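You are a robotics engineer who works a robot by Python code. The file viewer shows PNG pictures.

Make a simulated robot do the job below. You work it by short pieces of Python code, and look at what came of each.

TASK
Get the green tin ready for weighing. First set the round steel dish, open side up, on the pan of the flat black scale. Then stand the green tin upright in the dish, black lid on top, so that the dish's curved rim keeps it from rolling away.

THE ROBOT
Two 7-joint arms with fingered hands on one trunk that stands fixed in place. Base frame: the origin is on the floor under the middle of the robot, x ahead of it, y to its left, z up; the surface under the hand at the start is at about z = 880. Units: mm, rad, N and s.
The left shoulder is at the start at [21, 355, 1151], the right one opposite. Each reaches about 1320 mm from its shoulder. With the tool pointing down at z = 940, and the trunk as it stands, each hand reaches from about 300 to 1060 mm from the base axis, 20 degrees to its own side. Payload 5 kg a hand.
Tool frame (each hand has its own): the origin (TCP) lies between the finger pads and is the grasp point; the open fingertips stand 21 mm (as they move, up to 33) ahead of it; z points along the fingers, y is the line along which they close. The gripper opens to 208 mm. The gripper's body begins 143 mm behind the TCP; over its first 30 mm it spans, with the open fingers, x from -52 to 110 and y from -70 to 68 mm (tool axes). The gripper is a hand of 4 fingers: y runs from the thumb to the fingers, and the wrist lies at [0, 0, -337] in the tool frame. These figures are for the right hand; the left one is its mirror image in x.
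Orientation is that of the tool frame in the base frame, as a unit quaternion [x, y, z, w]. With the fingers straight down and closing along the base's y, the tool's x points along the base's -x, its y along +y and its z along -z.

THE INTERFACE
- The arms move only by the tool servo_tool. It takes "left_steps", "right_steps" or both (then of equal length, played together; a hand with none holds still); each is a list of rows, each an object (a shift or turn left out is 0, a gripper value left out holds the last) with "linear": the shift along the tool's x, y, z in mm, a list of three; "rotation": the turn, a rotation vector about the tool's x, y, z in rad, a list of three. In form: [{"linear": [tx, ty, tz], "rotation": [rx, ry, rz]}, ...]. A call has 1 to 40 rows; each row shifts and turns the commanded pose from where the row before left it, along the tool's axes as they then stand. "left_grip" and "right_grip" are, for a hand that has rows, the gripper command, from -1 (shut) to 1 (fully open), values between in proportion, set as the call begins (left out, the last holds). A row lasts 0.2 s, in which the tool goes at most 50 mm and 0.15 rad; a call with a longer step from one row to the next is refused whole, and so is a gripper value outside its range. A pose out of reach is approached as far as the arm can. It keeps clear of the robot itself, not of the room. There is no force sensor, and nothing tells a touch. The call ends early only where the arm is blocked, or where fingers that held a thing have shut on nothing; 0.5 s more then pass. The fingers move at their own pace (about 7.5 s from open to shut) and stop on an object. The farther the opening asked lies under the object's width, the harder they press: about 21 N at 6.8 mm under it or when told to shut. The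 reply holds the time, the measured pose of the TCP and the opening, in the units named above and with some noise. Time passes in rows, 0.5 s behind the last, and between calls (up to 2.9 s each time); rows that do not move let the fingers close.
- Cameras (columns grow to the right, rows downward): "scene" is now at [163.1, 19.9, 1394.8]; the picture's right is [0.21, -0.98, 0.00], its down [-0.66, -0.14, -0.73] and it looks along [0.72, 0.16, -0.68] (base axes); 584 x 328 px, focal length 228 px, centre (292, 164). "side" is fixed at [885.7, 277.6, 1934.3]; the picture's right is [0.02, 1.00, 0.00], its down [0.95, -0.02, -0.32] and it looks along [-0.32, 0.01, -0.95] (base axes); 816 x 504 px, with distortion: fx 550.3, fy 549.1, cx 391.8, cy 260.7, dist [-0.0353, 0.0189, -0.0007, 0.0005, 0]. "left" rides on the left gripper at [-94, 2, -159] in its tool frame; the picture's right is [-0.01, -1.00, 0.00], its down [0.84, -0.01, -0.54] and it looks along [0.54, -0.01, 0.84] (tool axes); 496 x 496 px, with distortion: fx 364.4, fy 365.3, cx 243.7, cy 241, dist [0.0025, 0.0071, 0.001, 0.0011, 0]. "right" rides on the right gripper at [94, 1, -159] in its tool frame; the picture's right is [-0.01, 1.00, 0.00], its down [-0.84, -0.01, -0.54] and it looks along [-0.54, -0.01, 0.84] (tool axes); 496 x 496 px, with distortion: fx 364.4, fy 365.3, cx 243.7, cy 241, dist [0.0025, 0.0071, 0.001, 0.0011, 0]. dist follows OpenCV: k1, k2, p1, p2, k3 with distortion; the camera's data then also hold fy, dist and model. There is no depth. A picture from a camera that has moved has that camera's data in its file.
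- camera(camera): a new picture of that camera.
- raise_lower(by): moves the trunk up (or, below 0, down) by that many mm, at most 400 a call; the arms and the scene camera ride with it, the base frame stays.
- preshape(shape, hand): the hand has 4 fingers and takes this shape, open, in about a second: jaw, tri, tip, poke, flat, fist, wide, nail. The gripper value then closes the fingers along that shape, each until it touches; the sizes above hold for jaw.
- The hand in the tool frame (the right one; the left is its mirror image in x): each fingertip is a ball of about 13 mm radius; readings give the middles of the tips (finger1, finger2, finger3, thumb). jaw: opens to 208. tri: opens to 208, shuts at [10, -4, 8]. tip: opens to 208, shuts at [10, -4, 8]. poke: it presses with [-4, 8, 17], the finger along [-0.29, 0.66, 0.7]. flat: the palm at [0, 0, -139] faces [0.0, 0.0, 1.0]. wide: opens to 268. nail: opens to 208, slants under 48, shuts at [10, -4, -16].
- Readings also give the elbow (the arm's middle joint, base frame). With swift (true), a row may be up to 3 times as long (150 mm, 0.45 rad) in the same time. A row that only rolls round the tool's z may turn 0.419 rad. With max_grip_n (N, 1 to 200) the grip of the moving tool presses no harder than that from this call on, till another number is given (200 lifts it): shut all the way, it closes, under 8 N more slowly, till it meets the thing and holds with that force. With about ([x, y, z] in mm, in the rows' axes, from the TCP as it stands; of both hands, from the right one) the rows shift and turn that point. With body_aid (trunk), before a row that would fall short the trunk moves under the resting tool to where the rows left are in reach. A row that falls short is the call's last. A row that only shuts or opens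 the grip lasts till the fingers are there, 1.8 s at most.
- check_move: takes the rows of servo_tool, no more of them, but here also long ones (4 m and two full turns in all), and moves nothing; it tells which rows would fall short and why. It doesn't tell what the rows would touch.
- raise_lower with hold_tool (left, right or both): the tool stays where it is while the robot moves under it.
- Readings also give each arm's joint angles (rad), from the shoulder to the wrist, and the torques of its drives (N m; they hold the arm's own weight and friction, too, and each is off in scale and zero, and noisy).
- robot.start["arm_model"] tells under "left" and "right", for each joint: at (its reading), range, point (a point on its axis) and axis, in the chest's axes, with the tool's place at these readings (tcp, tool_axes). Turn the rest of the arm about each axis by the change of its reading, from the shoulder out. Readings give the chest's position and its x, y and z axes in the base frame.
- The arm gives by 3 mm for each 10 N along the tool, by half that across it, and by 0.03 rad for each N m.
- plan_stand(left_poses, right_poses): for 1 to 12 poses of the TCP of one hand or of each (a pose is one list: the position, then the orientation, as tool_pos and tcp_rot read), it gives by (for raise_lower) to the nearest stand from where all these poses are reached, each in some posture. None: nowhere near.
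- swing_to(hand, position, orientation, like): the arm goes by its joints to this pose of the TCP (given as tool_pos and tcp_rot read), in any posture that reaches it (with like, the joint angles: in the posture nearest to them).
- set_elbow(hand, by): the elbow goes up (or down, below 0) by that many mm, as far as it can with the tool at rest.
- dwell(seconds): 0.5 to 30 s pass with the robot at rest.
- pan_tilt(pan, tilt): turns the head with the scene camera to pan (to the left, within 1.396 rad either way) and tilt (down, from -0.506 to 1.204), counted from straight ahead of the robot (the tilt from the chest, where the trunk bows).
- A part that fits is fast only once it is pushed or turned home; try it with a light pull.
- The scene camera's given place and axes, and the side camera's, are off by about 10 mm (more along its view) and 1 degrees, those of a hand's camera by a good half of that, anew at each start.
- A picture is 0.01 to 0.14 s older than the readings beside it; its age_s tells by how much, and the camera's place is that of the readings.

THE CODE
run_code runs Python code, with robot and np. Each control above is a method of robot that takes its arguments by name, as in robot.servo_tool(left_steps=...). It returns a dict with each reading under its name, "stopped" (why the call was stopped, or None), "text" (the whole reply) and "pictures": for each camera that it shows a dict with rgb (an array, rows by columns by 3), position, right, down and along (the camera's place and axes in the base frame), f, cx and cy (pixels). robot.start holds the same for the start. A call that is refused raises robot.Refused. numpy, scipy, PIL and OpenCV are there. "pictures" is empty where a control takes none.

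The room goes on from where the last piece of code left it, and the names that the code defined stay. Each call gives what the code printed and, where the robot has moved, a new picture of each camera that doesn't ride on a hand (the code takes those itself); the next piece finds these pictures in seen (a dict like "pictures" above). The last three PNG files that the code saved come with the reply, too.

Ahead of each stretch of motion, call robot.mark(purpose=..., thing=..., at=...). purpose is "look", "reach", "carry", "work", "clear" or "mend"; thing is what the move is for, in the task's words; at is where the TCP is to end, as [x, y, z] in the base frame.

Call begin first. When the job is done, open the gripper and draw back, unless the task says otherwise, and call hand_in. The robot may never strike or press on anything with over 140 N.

Request:
begin()

```text
The code runs in /workdir/runs/start0.
time_s: 0.0
left_tool_pos: [363.4, 440.4, 1117.7]
left_tcp_rot: [-0.205, 0.979, 0.0, 0.0]
left_grip_width: 207.7
left_shape: jaw
left_fingertips: [[-29.1, 117.3, 7.8], [29.9, 117.3, 8.1], [28.8, -117.1, 7.7], [-29.4, -116.8, 8.1]]
left_joint angles: [0.11, 2.171, 0.428, 2.309, -0.78, 1.515, -0.339]
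left_joint torques: [20.82, 26.68, 15.64, -16.55, -0.36, 0.15, 0.16]
left_elbow: [24.9, 767.2, 1456.3]
right_tool_pos: [674.8, 0.7, 1115.5]
right_tcp_rot: [-0.204, 0.979, 0.0, 0.001]
right_grip_width: 207.8
right_shape: jaw
right_fingertips: [[29.9, 116.6, 9.0], [-28.8, 116.2, 9.1], [-29.1, -116.3, 8.5], [28.8, -116.9, 8.4]]
right_joint angles: [2.073, 0.197, -1.67, 1.379, -1.089, 1.667, 2.34]
right_joint torques: [63.9, 3.93, 24.62, -12.87, -0.11, 0.14, 0.45]
right_elbow: [465.2, -420.7, 1391.7]
trunk travel left (down, up): [-529.0, 92.0]
chest position: [-0.6, 1.5, 1151.8]
chest axes: [[1.0, 0.0, -0.0025], [0.0, 1.0, 0.0], [0.0025, 0.0, 1.0]]
head pan, tilt: [0.213, 0.745]
at 0 s; pictures: scene, side
```

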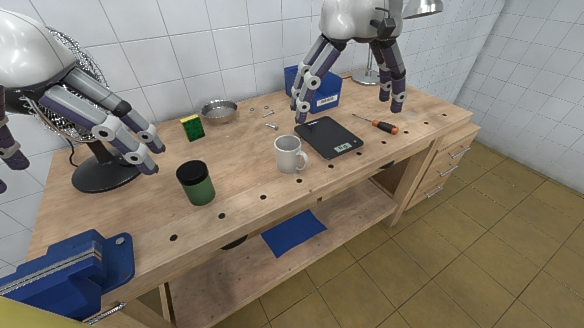

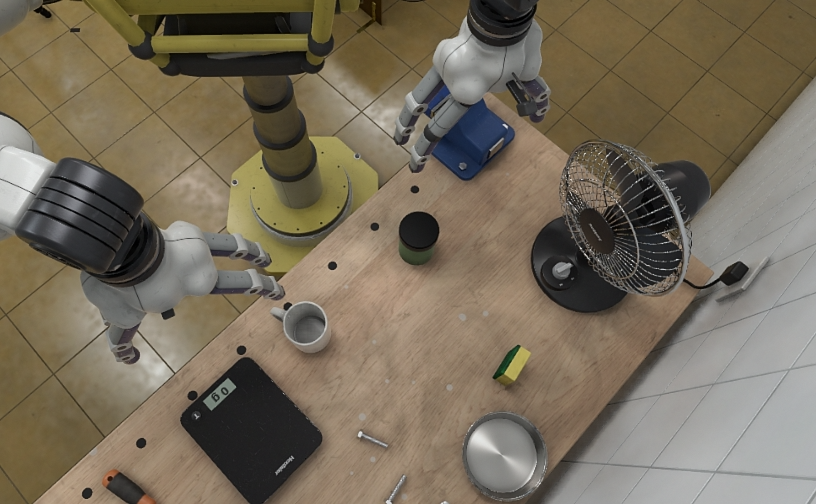

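```python
import cv2, json
from PIL import Image
from scipy.spatial.transform import Rotation as R
S=robot.start
print(S.keys())
for k,v in S['pictures'].items():
    print(k,{a:(b if a!='rgb' else b.shape) for a,b in v.items()})
print(S['arm_model'])
def save(img,name,box=None,s=3):
    if box: img=img[box[1]:box[3],box[0]:box[2]]
    Image.fromarray(cv2.resize(img,None,fx=s,fy=s,interpolation=cv2.INTER_CUBIC)).save(name)
P=S['pictures']
save(P['scene']['rgb'],'a.png',s=3)
save(P['side']['rgb'],'b.png',s=2)
L=robot.camera(camera='left');Rr=robot.camera(camera='right')
print(L['text'])
save(np.hstack([L['pictures']['left']['rgb'],Rr['pictures']['right']['rgb']]),'c.png',s=2)
```

```text
dict_keys(['stopped', 'text', 'time_s', 'left_tool_pos', 'left_tcp_rot', 'left_grip_width', 'left_shape', 'left_fingertips', 'left_joint angles', 'left_joint torques', 'left_elbow', 'right_tool_pos', 'right_tcp_rot', 'right_grip_width', 'right_shape', 'right_fingertips', 'right_joint angles', 'right_joint torques', 'right_elbow', 'trunk travel left (down, up)', 'chest position', 'chest axes', 'head pan, tilt', 'pictures', 'arm_model'])
scene {'position': array([ 163.1,   19.9, 1394.8]), 'right': array([ 0.2121, -0.9772,  0.    ]), 'down': array([-0.6627, -0.1438, -0.7349]), 'along': array([ 0.7182,  0.1559, -0.6781]), 'f': 227.6, 'cx': 292.0, 'cy': 164.0, 'age_s': 0.105, 'rgb': (328, 584, 3)}
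right {'position': array([ 587. ,  -36. , 1276.4]), 'right': array([-3.875e-01,  9.219e-01,  8.000e-04]), 'down': array([0.7769, 0.3261, 0.5387]), 'along': array([ 0.4964,  0.2094, -0.8425]), 'f': 364.4, 'cx': 243.7, 'cy': 241.0, 'fy': 365.3, 'dist': array([0.0025, 0.0071, 0.001 , 0.0011, 0.    ]), 'model': 'radial', 'age_s': 0.134, 'rgb': (496, 496, 3)}
left {'position': array([ 450. ,  482.1, 1276.3]), 'right': array([ 4.149e-01, -9.098e-01,  9.000e-04]), 'down': array([-0.7666, -0.3491,  0.5389]), 'along': array([-0.49  , -0.2243, -0.8424]), 'f': 364.4, 'cx': 243.7, 'cy': 241.0, 'fy': 365.3, 'dist': array([0.0025, 0.0071, 0.001 , 0.0011, 0.    ]), 'model': 'radial', 'age_s': 0.13, 'rgb': (496, 496, 3)}
side {'position': array([ 885.7,  277.6, 1934.3]), 'right': array([0.0239, 0.9997, 0.    ]), 'down': array([ 0.9471, -0.0226, -0.3201]), 'along': array([-0.32  ,  0.0076, -0.9474]), 'f': 550.3, 'cx': 391.8, 'cy': 260.7, 'fy': 549.1, 'dist': array([-0.0353,  0.0189, -0.0007,  0.0005,  0.    ]), 'model': 'radial', 'age_s': 0.113, 'rgb': (504, 816, 3)}
{'left': {'at': [0.11013, 2.17189, 0.42708, 2.30942, -0.77999, 1.51477, -0.33894], 'range': [[-1.15192, 2.96706], [-0.40143, 2.56563], [-2.56563, 2.56563], [0.03491, 2.51327], [-2.86234, 2.86234], [-2.00713, 2.00713], [-3.00197, 3.00197]], 'point': [[20.0, 268.6, 0.0], [20.0, 355.3, 0.0], [10.6, 481.4, 85.9], [20.6, 766.9, 302.8], [143.4, 674.0, 321.2], [361.9, 441.0, 304.1], [362.1, 441.0, 249.1]], 'axis': [[0.0, -1.0, 0.0], [0.994, 0.0, 0.1098], [0.0621, -0.8247, -0.5621], [0.4941, 0.5147, -0.7006], [-0.683, 0.7285, 0.0535], [0.7296, 0.6839, 0.0024], [-0.0034, 0.0002, 1.0]], 'slides': [False, False, False, False, False, False, False], 'tcp': [363.0, 441.0, -33.1], 'tool_axes': [[-0.9155, -0.4024, -0.0031], [-0.4023, 0.9155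, -0.0015], [0.0034, -0.0002, -1.0]]}, 'right': {'at': [2.07363, 0.1974, -1.66958, 1.37951, -1.08961, 1.66714, 2.33979], 'range': [[-1.15192, 2.96706], [-0.40143, 2.56563], [-2.56563, 2.56563], [0.03491, 2.51327], [-2.86234, 2.86234], [-2.00713, 2.00713], [-3.00197, 3.00197]], 'point': [[20.0, -268.6, 0.0], [20.0, -355.3, 0.0], [151.4, -385.3, 72.3], [466.0, -419.0, 241.1], [552.7, -294.5, 273.0], [673.6, 0.0, 304.1], [673.7, 0.1, 249.1]], 'axis': [[0.0, -1.0, 0.0], [0.4819, 0.0, -0.8762], [0.8592, -0.1962, 0.4726], [-0.4626, 0.0967, 0.8813], [0.3779, 0.9207, 0.0974], [-0.925, 0.3799, -0.0021], [0.0025, 0.0004, -1.0]], 'slides': [False, False, False, False, False, False, False], 'tcp': [674.4, 0.2, -33.0], 'tool_axes': [[-0.9163, -0.4006, -0.0024], [-0.4006, 0.9163, -0.0007], [0.0025, 0.0004, -1.0]]}}
taken
at 0 s; pictures: a.png, b.png, c.png
```

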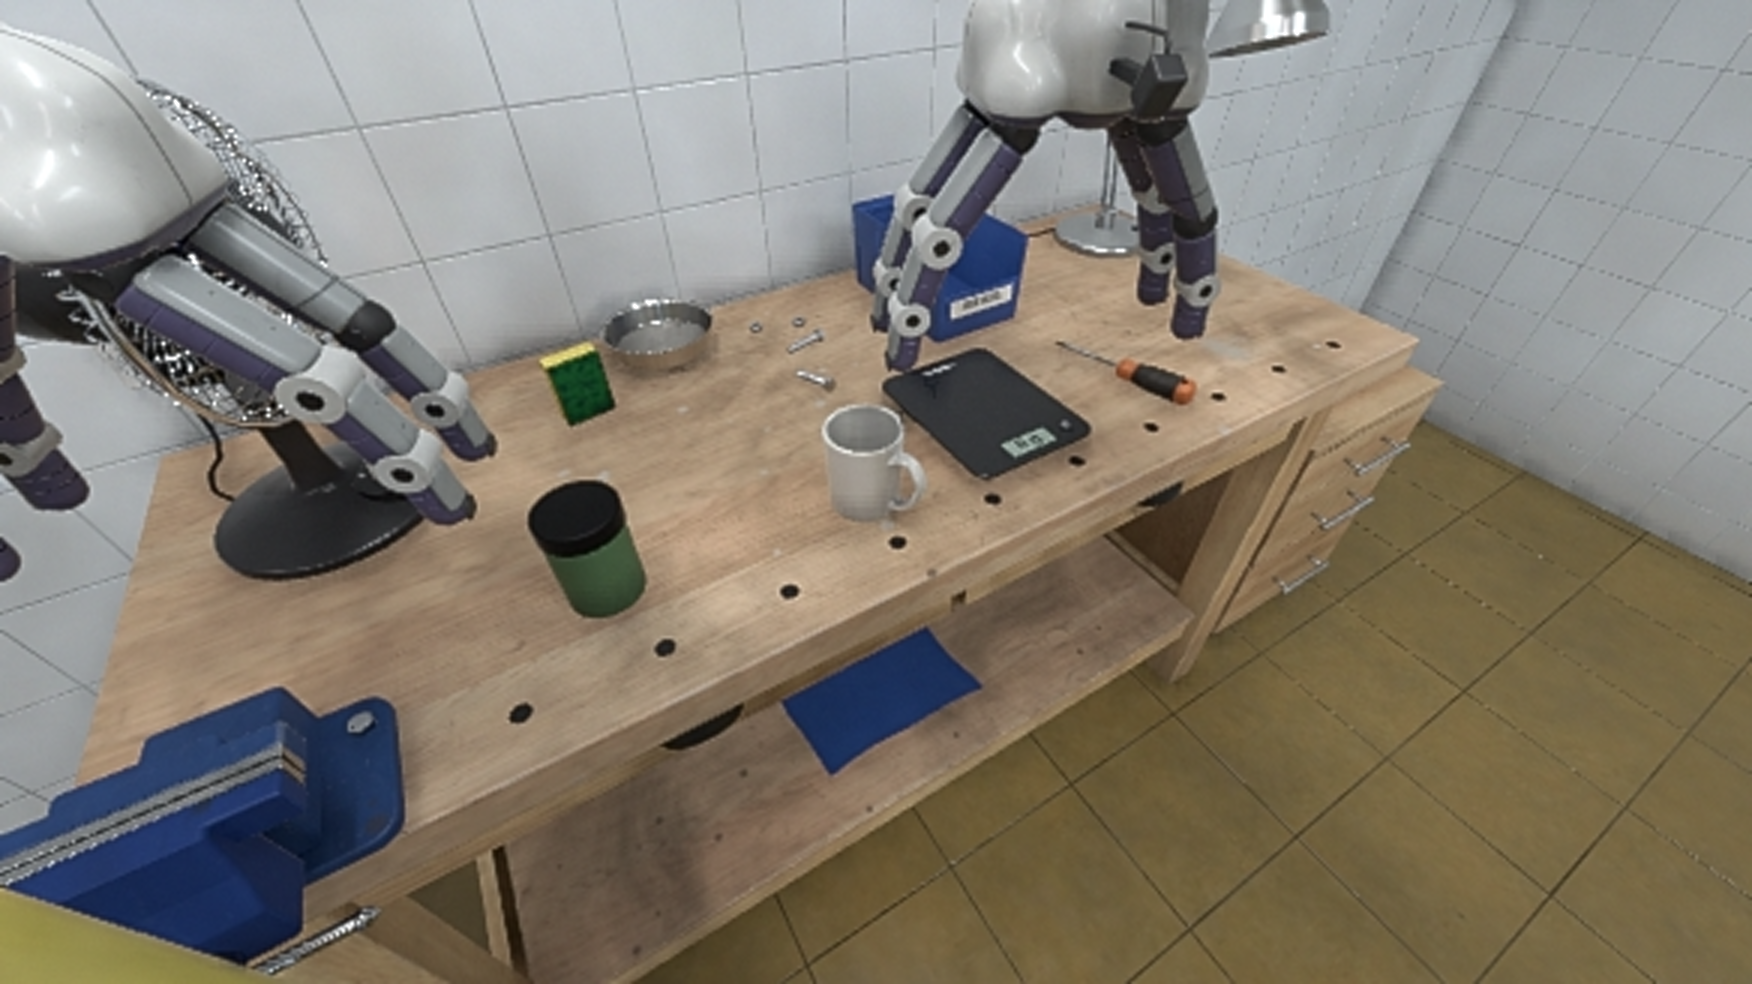

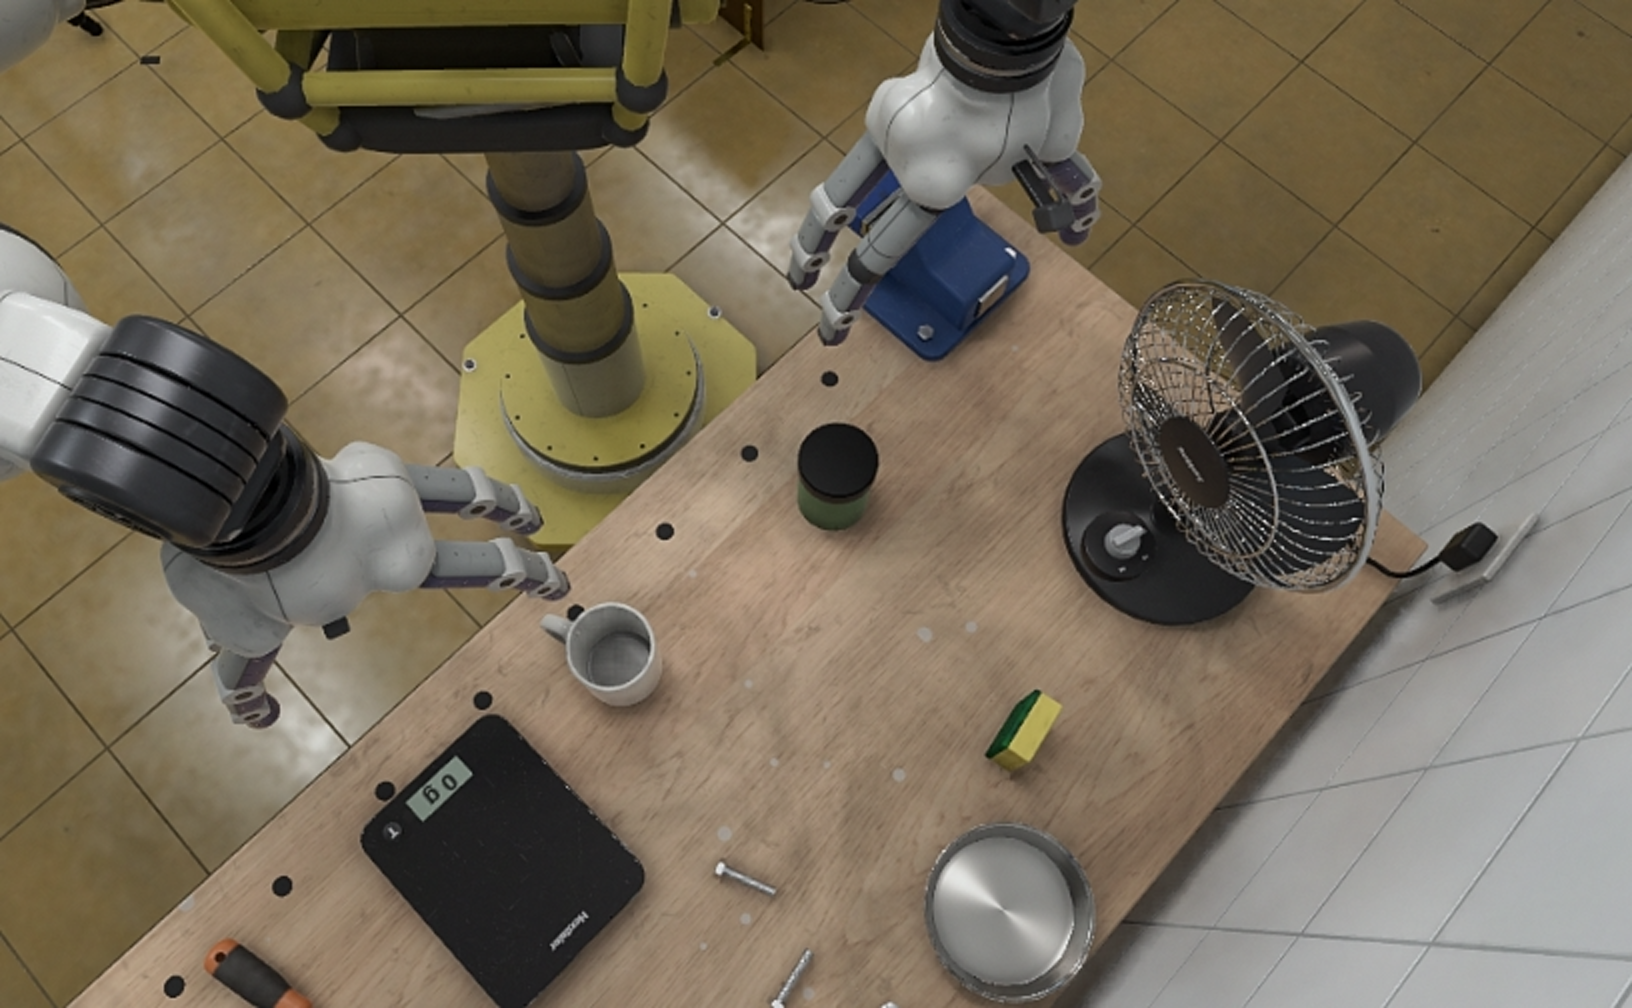

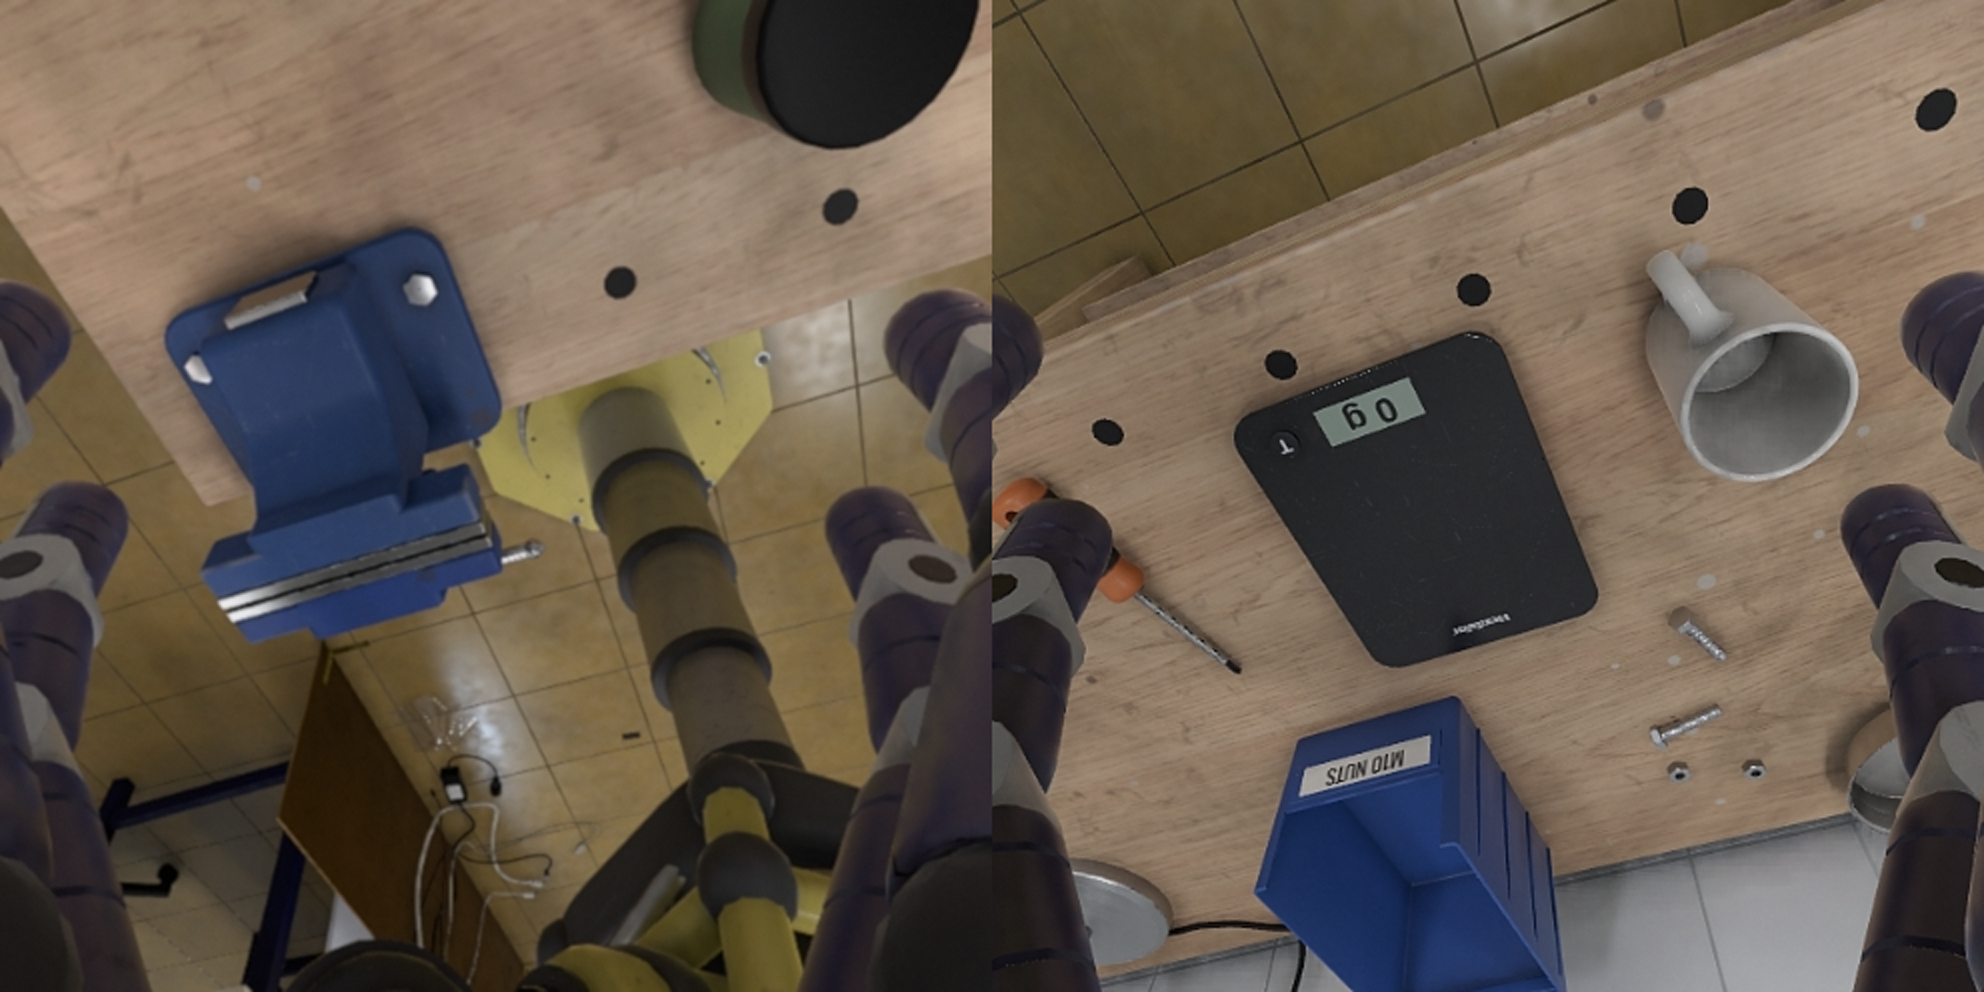

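```python
def grab(name,n=5):
    ims=[];
    for i in range(n):
        p=robot.camera(camera=name)['pictures'][name]; ims.append(p['rgb'].astype(float))
    p=dict(p); p['rgb']=np.mean(ims,0).round().astype(np.uint8); return p
C0={k:grab(k) for k in ['scene','side','left','right']}
def KD(c):
    K=np.array([[c['f'],0,c['cx']],[0,c.get('fy',c['f']),c['cy']],[0,0,1.]])
    return K,np.array(c.get('dist',np.zeros(5)),float)
def Rc(c):
    M=np.array([c['right'],c['down'],c['along']],float).T
    u,s,v=np.linalg.svd(M); return u@v
def ray(c,uv):
    K,D=KD(c); p=cv2.undistortPoints(np.array(uv,float).reshape(-1,1,2),K,D).reshape(-1,2)
    d=np.c_[p,np.ones(len(p))]@Rc(c).T
    return d/np.linalg.norm(d,axis=1)[:,None]
def onz(c,uv,z):
    d=ray(c,uv); o=np.array(c['position']); return (o+d*((z-o[2])/d[:,2])[:,None])
def proj(c,X):
    K,D=KD(c); X=(np.array(X,float).reshape(-1,3)-c['position'])@Rc(c)
    return cv2.projectPoints(X,np.zeros(3),np.zeros(3),K,D)[0].reshape(-1,2)
def blob(c,uv,r=8):
    g=c['rgb'].astype(float).mean(2); x,y=int(round(uv[0])),int(round(uv[1]))
    x0,y0=max(x-r,0),max(y-r,0)
    w=g[y0:y+r+1,x0:x+r+1]; bg=np.percentile(w,75); mn=w.min()
    from scipy import ndimage as ni
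    m=w<(bg+mn)/2; lab,n=ni.label(m); m=lab==lab[y-y0,x-x0]; m=ni.binary_dilation(m)
    a=np.clip((bg-w)/(bg-mn),0,1)*m; a=np.clip((a-.15)/.7,0,1)
    yy,xx=np.mgrid[:w.shape[0],:w.shape[1]]
    return np.array([(a*xx).sum()/a.sum()+x0,(a*yy).sum()/a.sum()+y0])
obs={'scene':{0:(520/3,713/3),1:(665/3,647/3),2:(789/3,591/3),3:(897/3,542/3),4:(992/3,498/3),5:(1076/3,460/3),6:(1151/3,427/3),7:(1218/3,396/3),8:(1278/3,369/3),9:(1332/3,344/3)},
'side':{0:(414.5,189),1:(374.5,226.5),2:(332,265.5),4:(241,350),6:(141,443),7:(87,493)},
'left':{0:(310,141),1:(420,103)},
'right':{2:(472,54),3:(349,102),4:(241,144),5:(144,182),6:(58,216)}}
np.set_printoptions(precision=2,suppress=True,linewidth=160)
for k in obs:
    for i in obs[k]:
        obs[k][i]=blob(C0[k],obs[k][i],{'scene':6,'side':8}.get(k,14))
        print(k,i,obs[k][i],onz(C0[k],obs[k][i],880))
save(C0['side']['rgb'],'a.png',(430,330,600,504),6)
save(C0['scene']['rgb'],'b.png',(165,80,385,220),7)
save(C0['right']['rgb'],'c.png',(100,140,330,360),5)
```

```text
scene 0 [173.17 237.38] [[384.64 368.55 880.  ]]
scene 1 [221.31 215.49] [[469.39 280.14 880.  ]]
scene 2 [262.76 196.74] [[554.29 191.16 880.  ]]
scene 3 [298.77 180.38] [[639.72 101.92 880.  ]]
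scene 4 [330.46 165.84] [[726.53  12.09 880.  ]]
scene 5 [358.36 153.12] [[812.98 -77.9  880.  ]]
scene 6 [383.26 141.99] [[ 898.6  -168.39  880.  ]]
scene 7 [405.55 131.8 ] [[ 986.02 -259.24  880.  ]]
scene 8 [425.71 122.56] [[1074.28 -350.86  880.  ]]
scene 9 [443.97 114.5 ] [[1160.26 -442.27  880.  ]]
side 0 [414.37 189.05] [[370.37 337.66 880.  ]]
side 1 [374.3  226.25] [[453.44 251.74 880.  ]]
side 2 [331.99 265.3 ] [[536.53 165.21 880.  ]]
side 4 [240.95 349.82] [[704.08  -8.48 880.  ]]
side 6 [140.73 442.69] [[ 872.11 -183.27  880.  ]]
side 7 [ 86.71 492.85] [[ 956.71 -271.05  880.  ]]
left 0 [309.67 140.9 ] [[368.   364.73 880.  ]]
left 1 [419.68 103.02] [[449.61 280.9  880.  ]]
right 2 [471.65  54.49] [[537.36 183.04 880.  ]]
right 3 [348.62 102.47] [[621.26  96.85 880.  ]]
right 4 [240.46 144.55] [[705.57  10.27 880.  ]]
right 5 [144.09 182.03] [[790.29 -76.75 880.  ]]
right 6 [ 57.46 215.74] [[ 875.47 -164.22  880.  ]]
at 0 s; pictures: a.png, b.png, c.png
```

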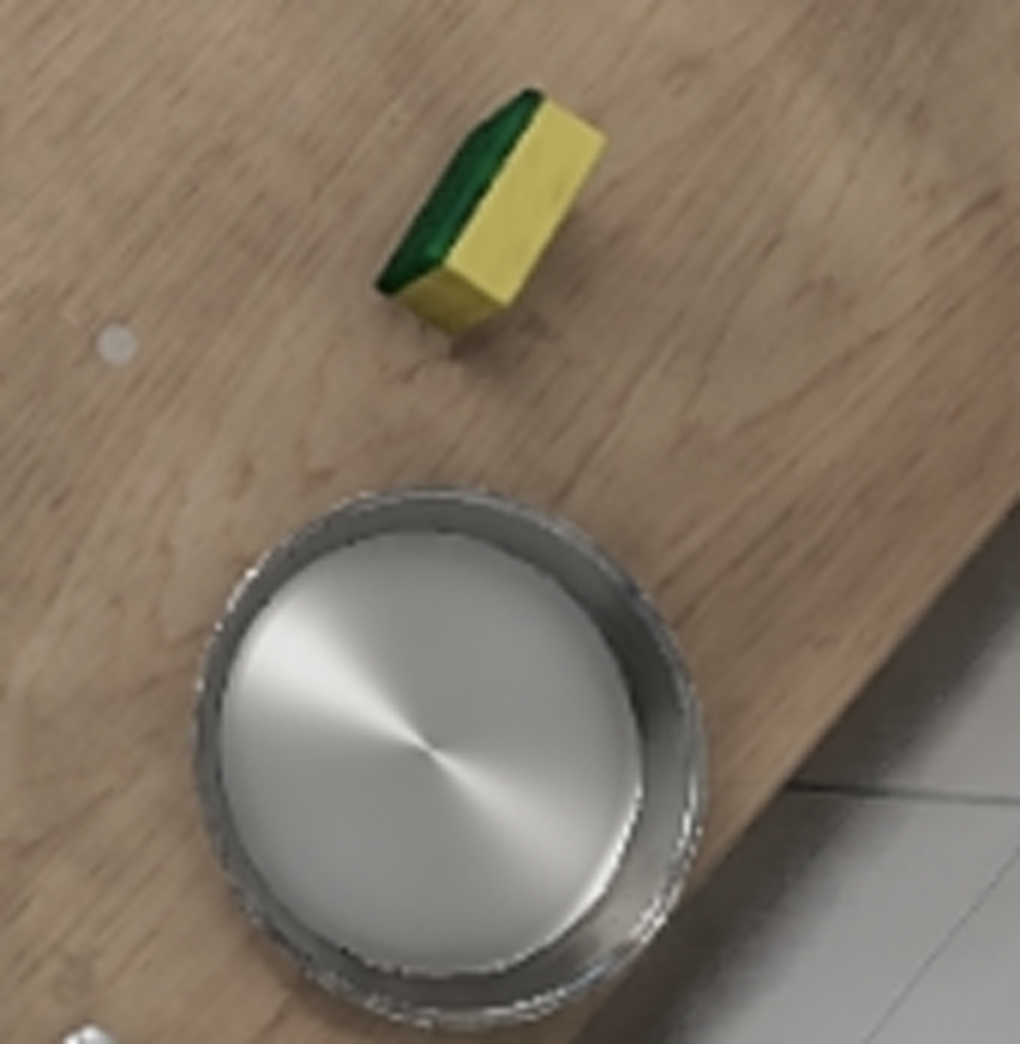

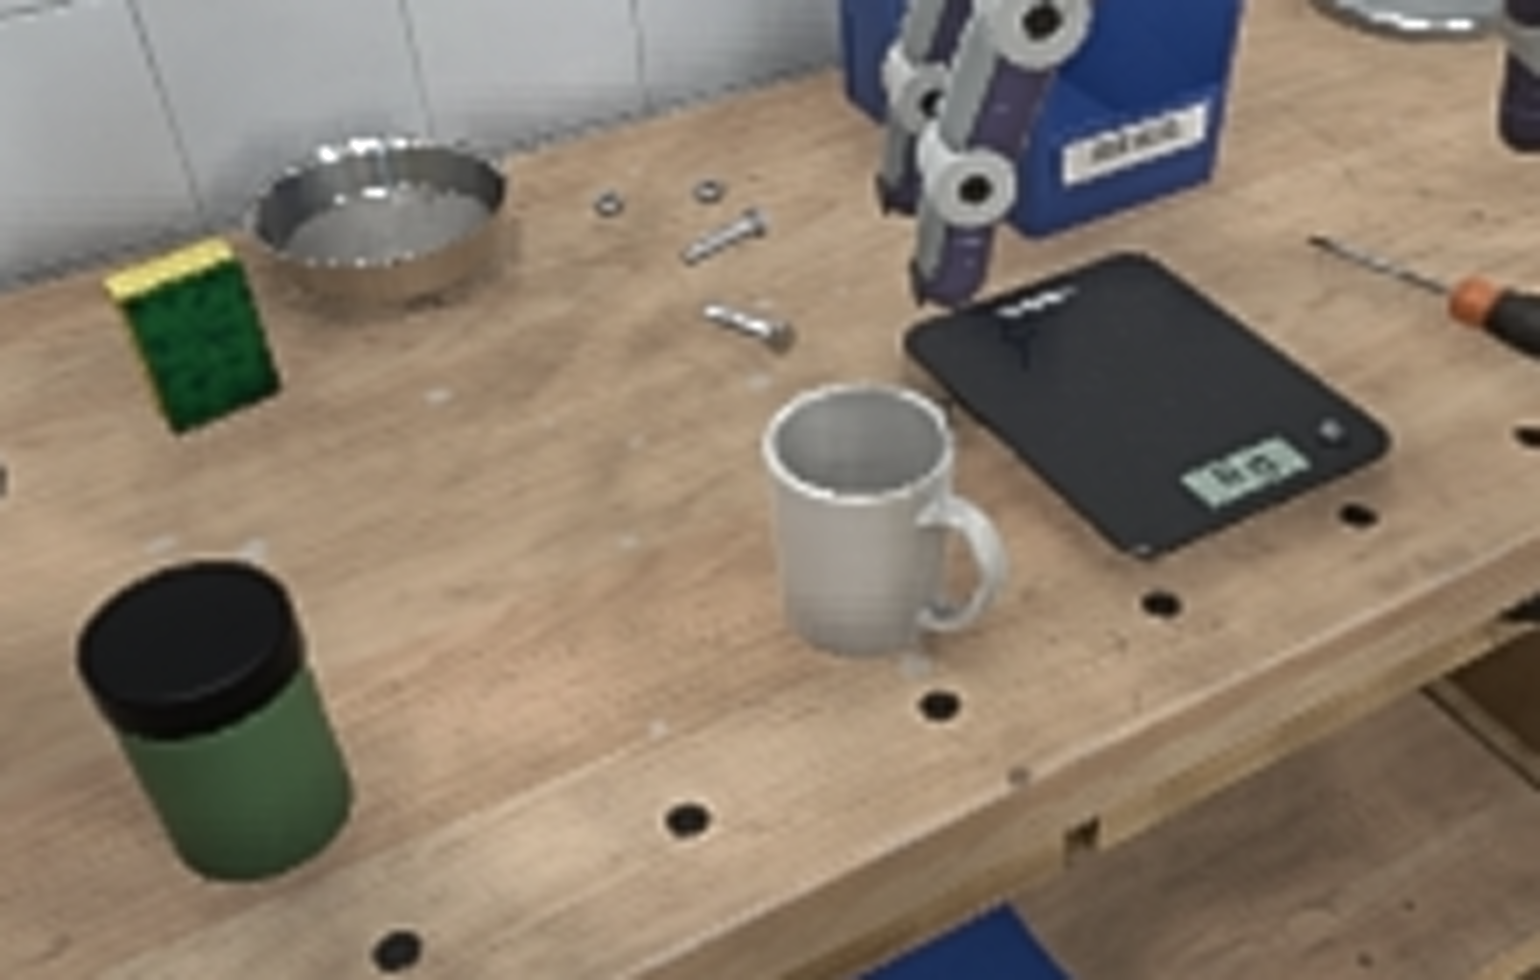

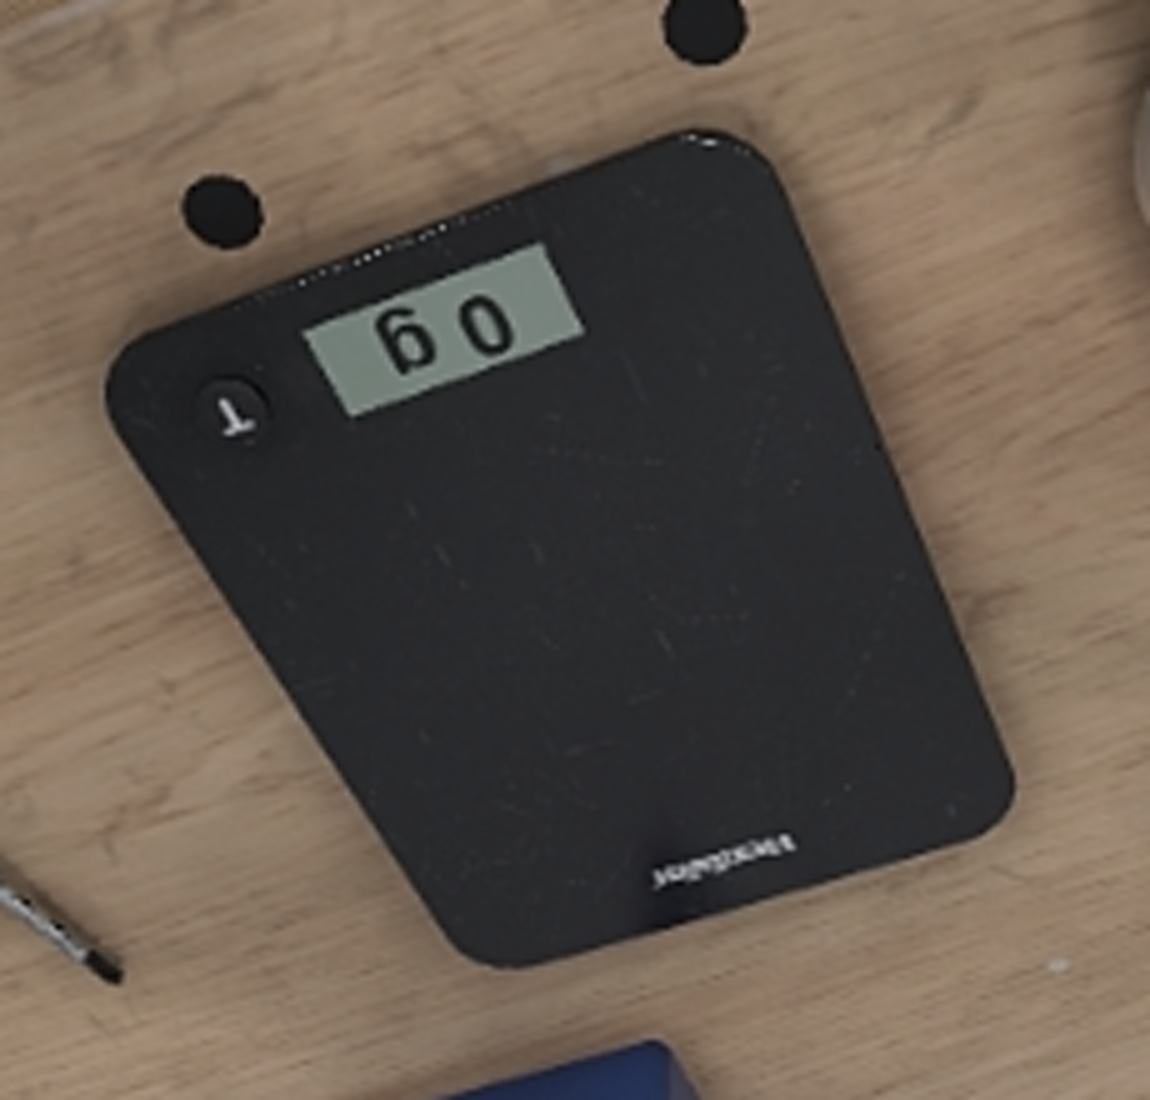

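```python
from scipy.optimize import least_squares
def U(x,y,s,x0=0,y0=0): return np.array([(x+.5)/s-.5+x0,(y+.5)/s-.5+y0])
sc=lambda x,y:U(x,y,7,165,80); sd=lambda x,y:U(x,y,2); rt=lambda x,y:U(x-992,y,2); lf=sd; r5=lambda x,y:U(x,y,5,100,140)
O={k:{('h',i):v for i,v in obs[k].items()} for k in obs}
def add(n,**kw):
    for k,v in kw.items(): O[k][n]=v
add(('t','A'),side=sd(899,774),scene=sc(437,397))
add(('t','B'),side=sd(724,833),scene=sc(759,381),right=rt(1706,582))
add(('t','C'),side=sd(924,634),scene=sc(255,548))
add(('t','D'),side=sd(970,627),scene=sc(160,545))
add(('t','E'),side=sd(692,573),scene=sc(658,728),right=rt(1917,221))
add(('t','F'),side=sd(748,684),scene=sc(627,541),right=rt(1863,430))
add(('t','G'),side=sd(774,762),scene=sc(636,440),right=rt(1818,534))
add(('t','H'),side=sd(745,918),right=rt(1673,660))
add(('t','I'),side=sd(703,946),right=rt(1615,665))
add(('t','J'),side=sd(1015,349),left=lf(253,183))
add(('f','bolt'),side=sd(925,331),scene=U(360,721,3),left=lf(420,289))
add(('d',0),right=r5(304,331),scene=sc(1310,464),side=sd(406,802))
add(('d',1),right=r5(542,242),scene=sc(1213,508),side=sd(456,756))
add(('d',2),right=r5(585,331),scene=sc(1183,480),side=sd(472,774))
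add(('d',3),right=r5(352,418),scene=sc(1283,438),side=sd(423,821))
def corr(c,e):
    c=dict(c); M=Rc(c); c['position']=np.array(c['position'])+M@e[:3]
    M=M@R.from_rotvec(e[3:]).as_matrix(); c['right'],c['down'],c['along']=M.T; return c
cams=['scene','side','left','right']
sig={'scene':[6,6,10,.011,.011,.011],'side':[6,6,10,.011,.011,.011],'left':[3.5,3.5,5,.007,.007,.007],'right':[3.5,3.5,5,.007,.007,.007]}
views=[(k,C0[k],O[k]) for k in cams]
known={}
def BA(verbose=True):
    global E,PT,zt,zd
    names=sorted({n for _,_,o in views for n in o if n[0]!='k'},key=str)
    X0=[]
    for n in names:
        for k,c,o in views:
            if n in o: X0.append(onz(c,o[n],880)[0]); break
    def un(x):
        E={k:x[6*i:6*i+6]*sig[k] for i,k in enumerate(cams)}
        return E,x[24],x[25],{n:x[26+3*i:29+3*i] for i,n in enumerate(names)}
    def f(x):
        E,zt,zd,PT=un(x); r=list(x[:24])+[(zt-880)/5]
        for n in names:
            if n[0] in 'ht': r.append((PT[n][2]-zt)/.2)
            if n[0]=='d': r.append((PT[n][2]-zd)/.2)
        for i in range(1,9): r+=list((PT['h',i-1]+PT['h',i+1]-2*PT['h',i])[:2]/.1)
        for k,c,o in views:
            cc=corr(c,E[k]); ns=list(o)
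            p=proj(cc,[known[n] if n[0]=='k' else PT[n] for n in ns])
            w=np.array([{'h':.25,'k':1.2}.get(n[0],.5) for n in ns])
            r+=list(((p-np.array([o[n] for n in ns]))/w[:,None]).ravel())
        return np.array(r)
    s=least_squares(f,np.r_[np.zeros(24),880,895,np.ravel(X0)],loss='soft_l1',f_scale=2)
    E,zt,zd,PT=un(s.x); cov=np.linalg.inv(s.jac.T@s.jac); sd_=np.sqrt(np.diag(cov))
    if verbose:
        print('cost',s.cost,len(s.fun),'zt',zt,sd_[24],'zd',zd,sd_[25],'pt sd',sd_[26:29])
        for k in cams: print(k,E[k][:3],np.degrees(E[k][3:]))
BA()
for n in PT: print(n,PT[n])
print(np.linalg.norm(PT['h',0]-PT['h',9])/9)
def pose(r,h): return np.array(r[h+'_tool_pos']),R.from_quat(r[h+'_tcp_rot'])
def tips(r,h):
    p,q=pose(r,h); return p+q.apply(np.array(r[h+'_fingertips']))
def overlay(c,name,box=None,s=4,balls=(),lines=()):
    img=c['rgb']; box=box or (0,0,img.shape[1],img.shape[0])
    im=cv2.resize(img[box[1]:box[3],box[0]:box[2]],None,fx=s,fy=s,interpolation=cv2.INTER_CUBIC)
    T=lambda p:(p-box[:2]+.5)*s-.5
    for X,r in balls:
        p=T(proj(c,X)[0]); d=(X-c['position'])@c['along']
        if d>0: cv2.circle(im,tuple(int(v) for v in p.round()),int(r*c['f']/d*s),(255,0,0),1,cv2.LINE_AA)
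    for Lx in lines: cv2.polylines(im,[T(proj(c,Lx)).round().astype(np.int32)],False,(0,255,255),1,cv2.LINE_AA)
    if name: Image.fromarray(im).save(name)
    return im
B=[(t,13) for h in ['left','right'] for t in tips(S,h)]
overlay(corr(C0['side'],E['side']),'a.png',(90,80,580,380),4,B)
overlay(corr(C0['scene'],E['scene']),'b.png',(0,60,430,210),4,B)
Image.fromarray(np.hstack([overlay(corr(C0[h],E[h]),None,None,2,[(t,13) for t in tips(S,h)]) for h in ['left','right']])).save('c.png')
```

```text
cost 13.207719829547234 189 zt 879.4313348300561 3.574721252494972 zd 897.3806556213773 3.552803012587708 pt sd [3.53 3.28 3.56]
scene [5.05 9.56 3.45] [-0.46 -0.66 -0.14]
side [1.94 0.6  0.28] [ 0.06  1.04 -0.12]
left [ 0.96  1.77 -8.98] [-0.03  0.16  0.34]
right [1.77 0.14 3.12] [0.2  0.28 0.37]
('d', 0) [799.36 -46.04 897.39]
('d', 1) [757.82  -2.85 897.36]
('d', 2) [774.91  13.51 897.38]
('d', 3) [817.04 -29.42 897.4 ]
('f', 'bolt') [327.49 462.67 901.69]
('h', 0) [369.71 360.66 879.44]
('h', 1) [453.13 274.07 879.42]
('h', 2) [536.57 187.46 879.44]
('h', 3) [620.02 100.84 879.42]
('h', 4) [703.48  14.21 879.44]
('h', 5) [786.94 -72.42 879.45]
('h', 6) [ 870.39 -159.05  879.43]
('h', 7) [ 953.85 -245.68  879.43]
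('h', 8) [1037.3  -332.31  879.45]
('h', 9) [1120.75 -418.95  879.42]
('t', 'A') [782.9  409.43 879.42]
('t', 'B') [832.99 244.2  879.45]
('t', 'C') [648.75 442.16 879.44]
('t', 'D') [642.45 488.24 879.42]
('t', 'E') [581.36 214.89 879.42]
('t', 'F') [693.14 268.82 879.41]
('t', 'G') [768.87 291.77 879.43]
('t', 'H') [908.2  262.19 879.45]
('t', 'I') [930.44 224.16 879.42]
('t', 'J') [336.96 561.8  879.43]
120.2803525723254
at 0 s; pictures: a.png, b.png, c.png
```

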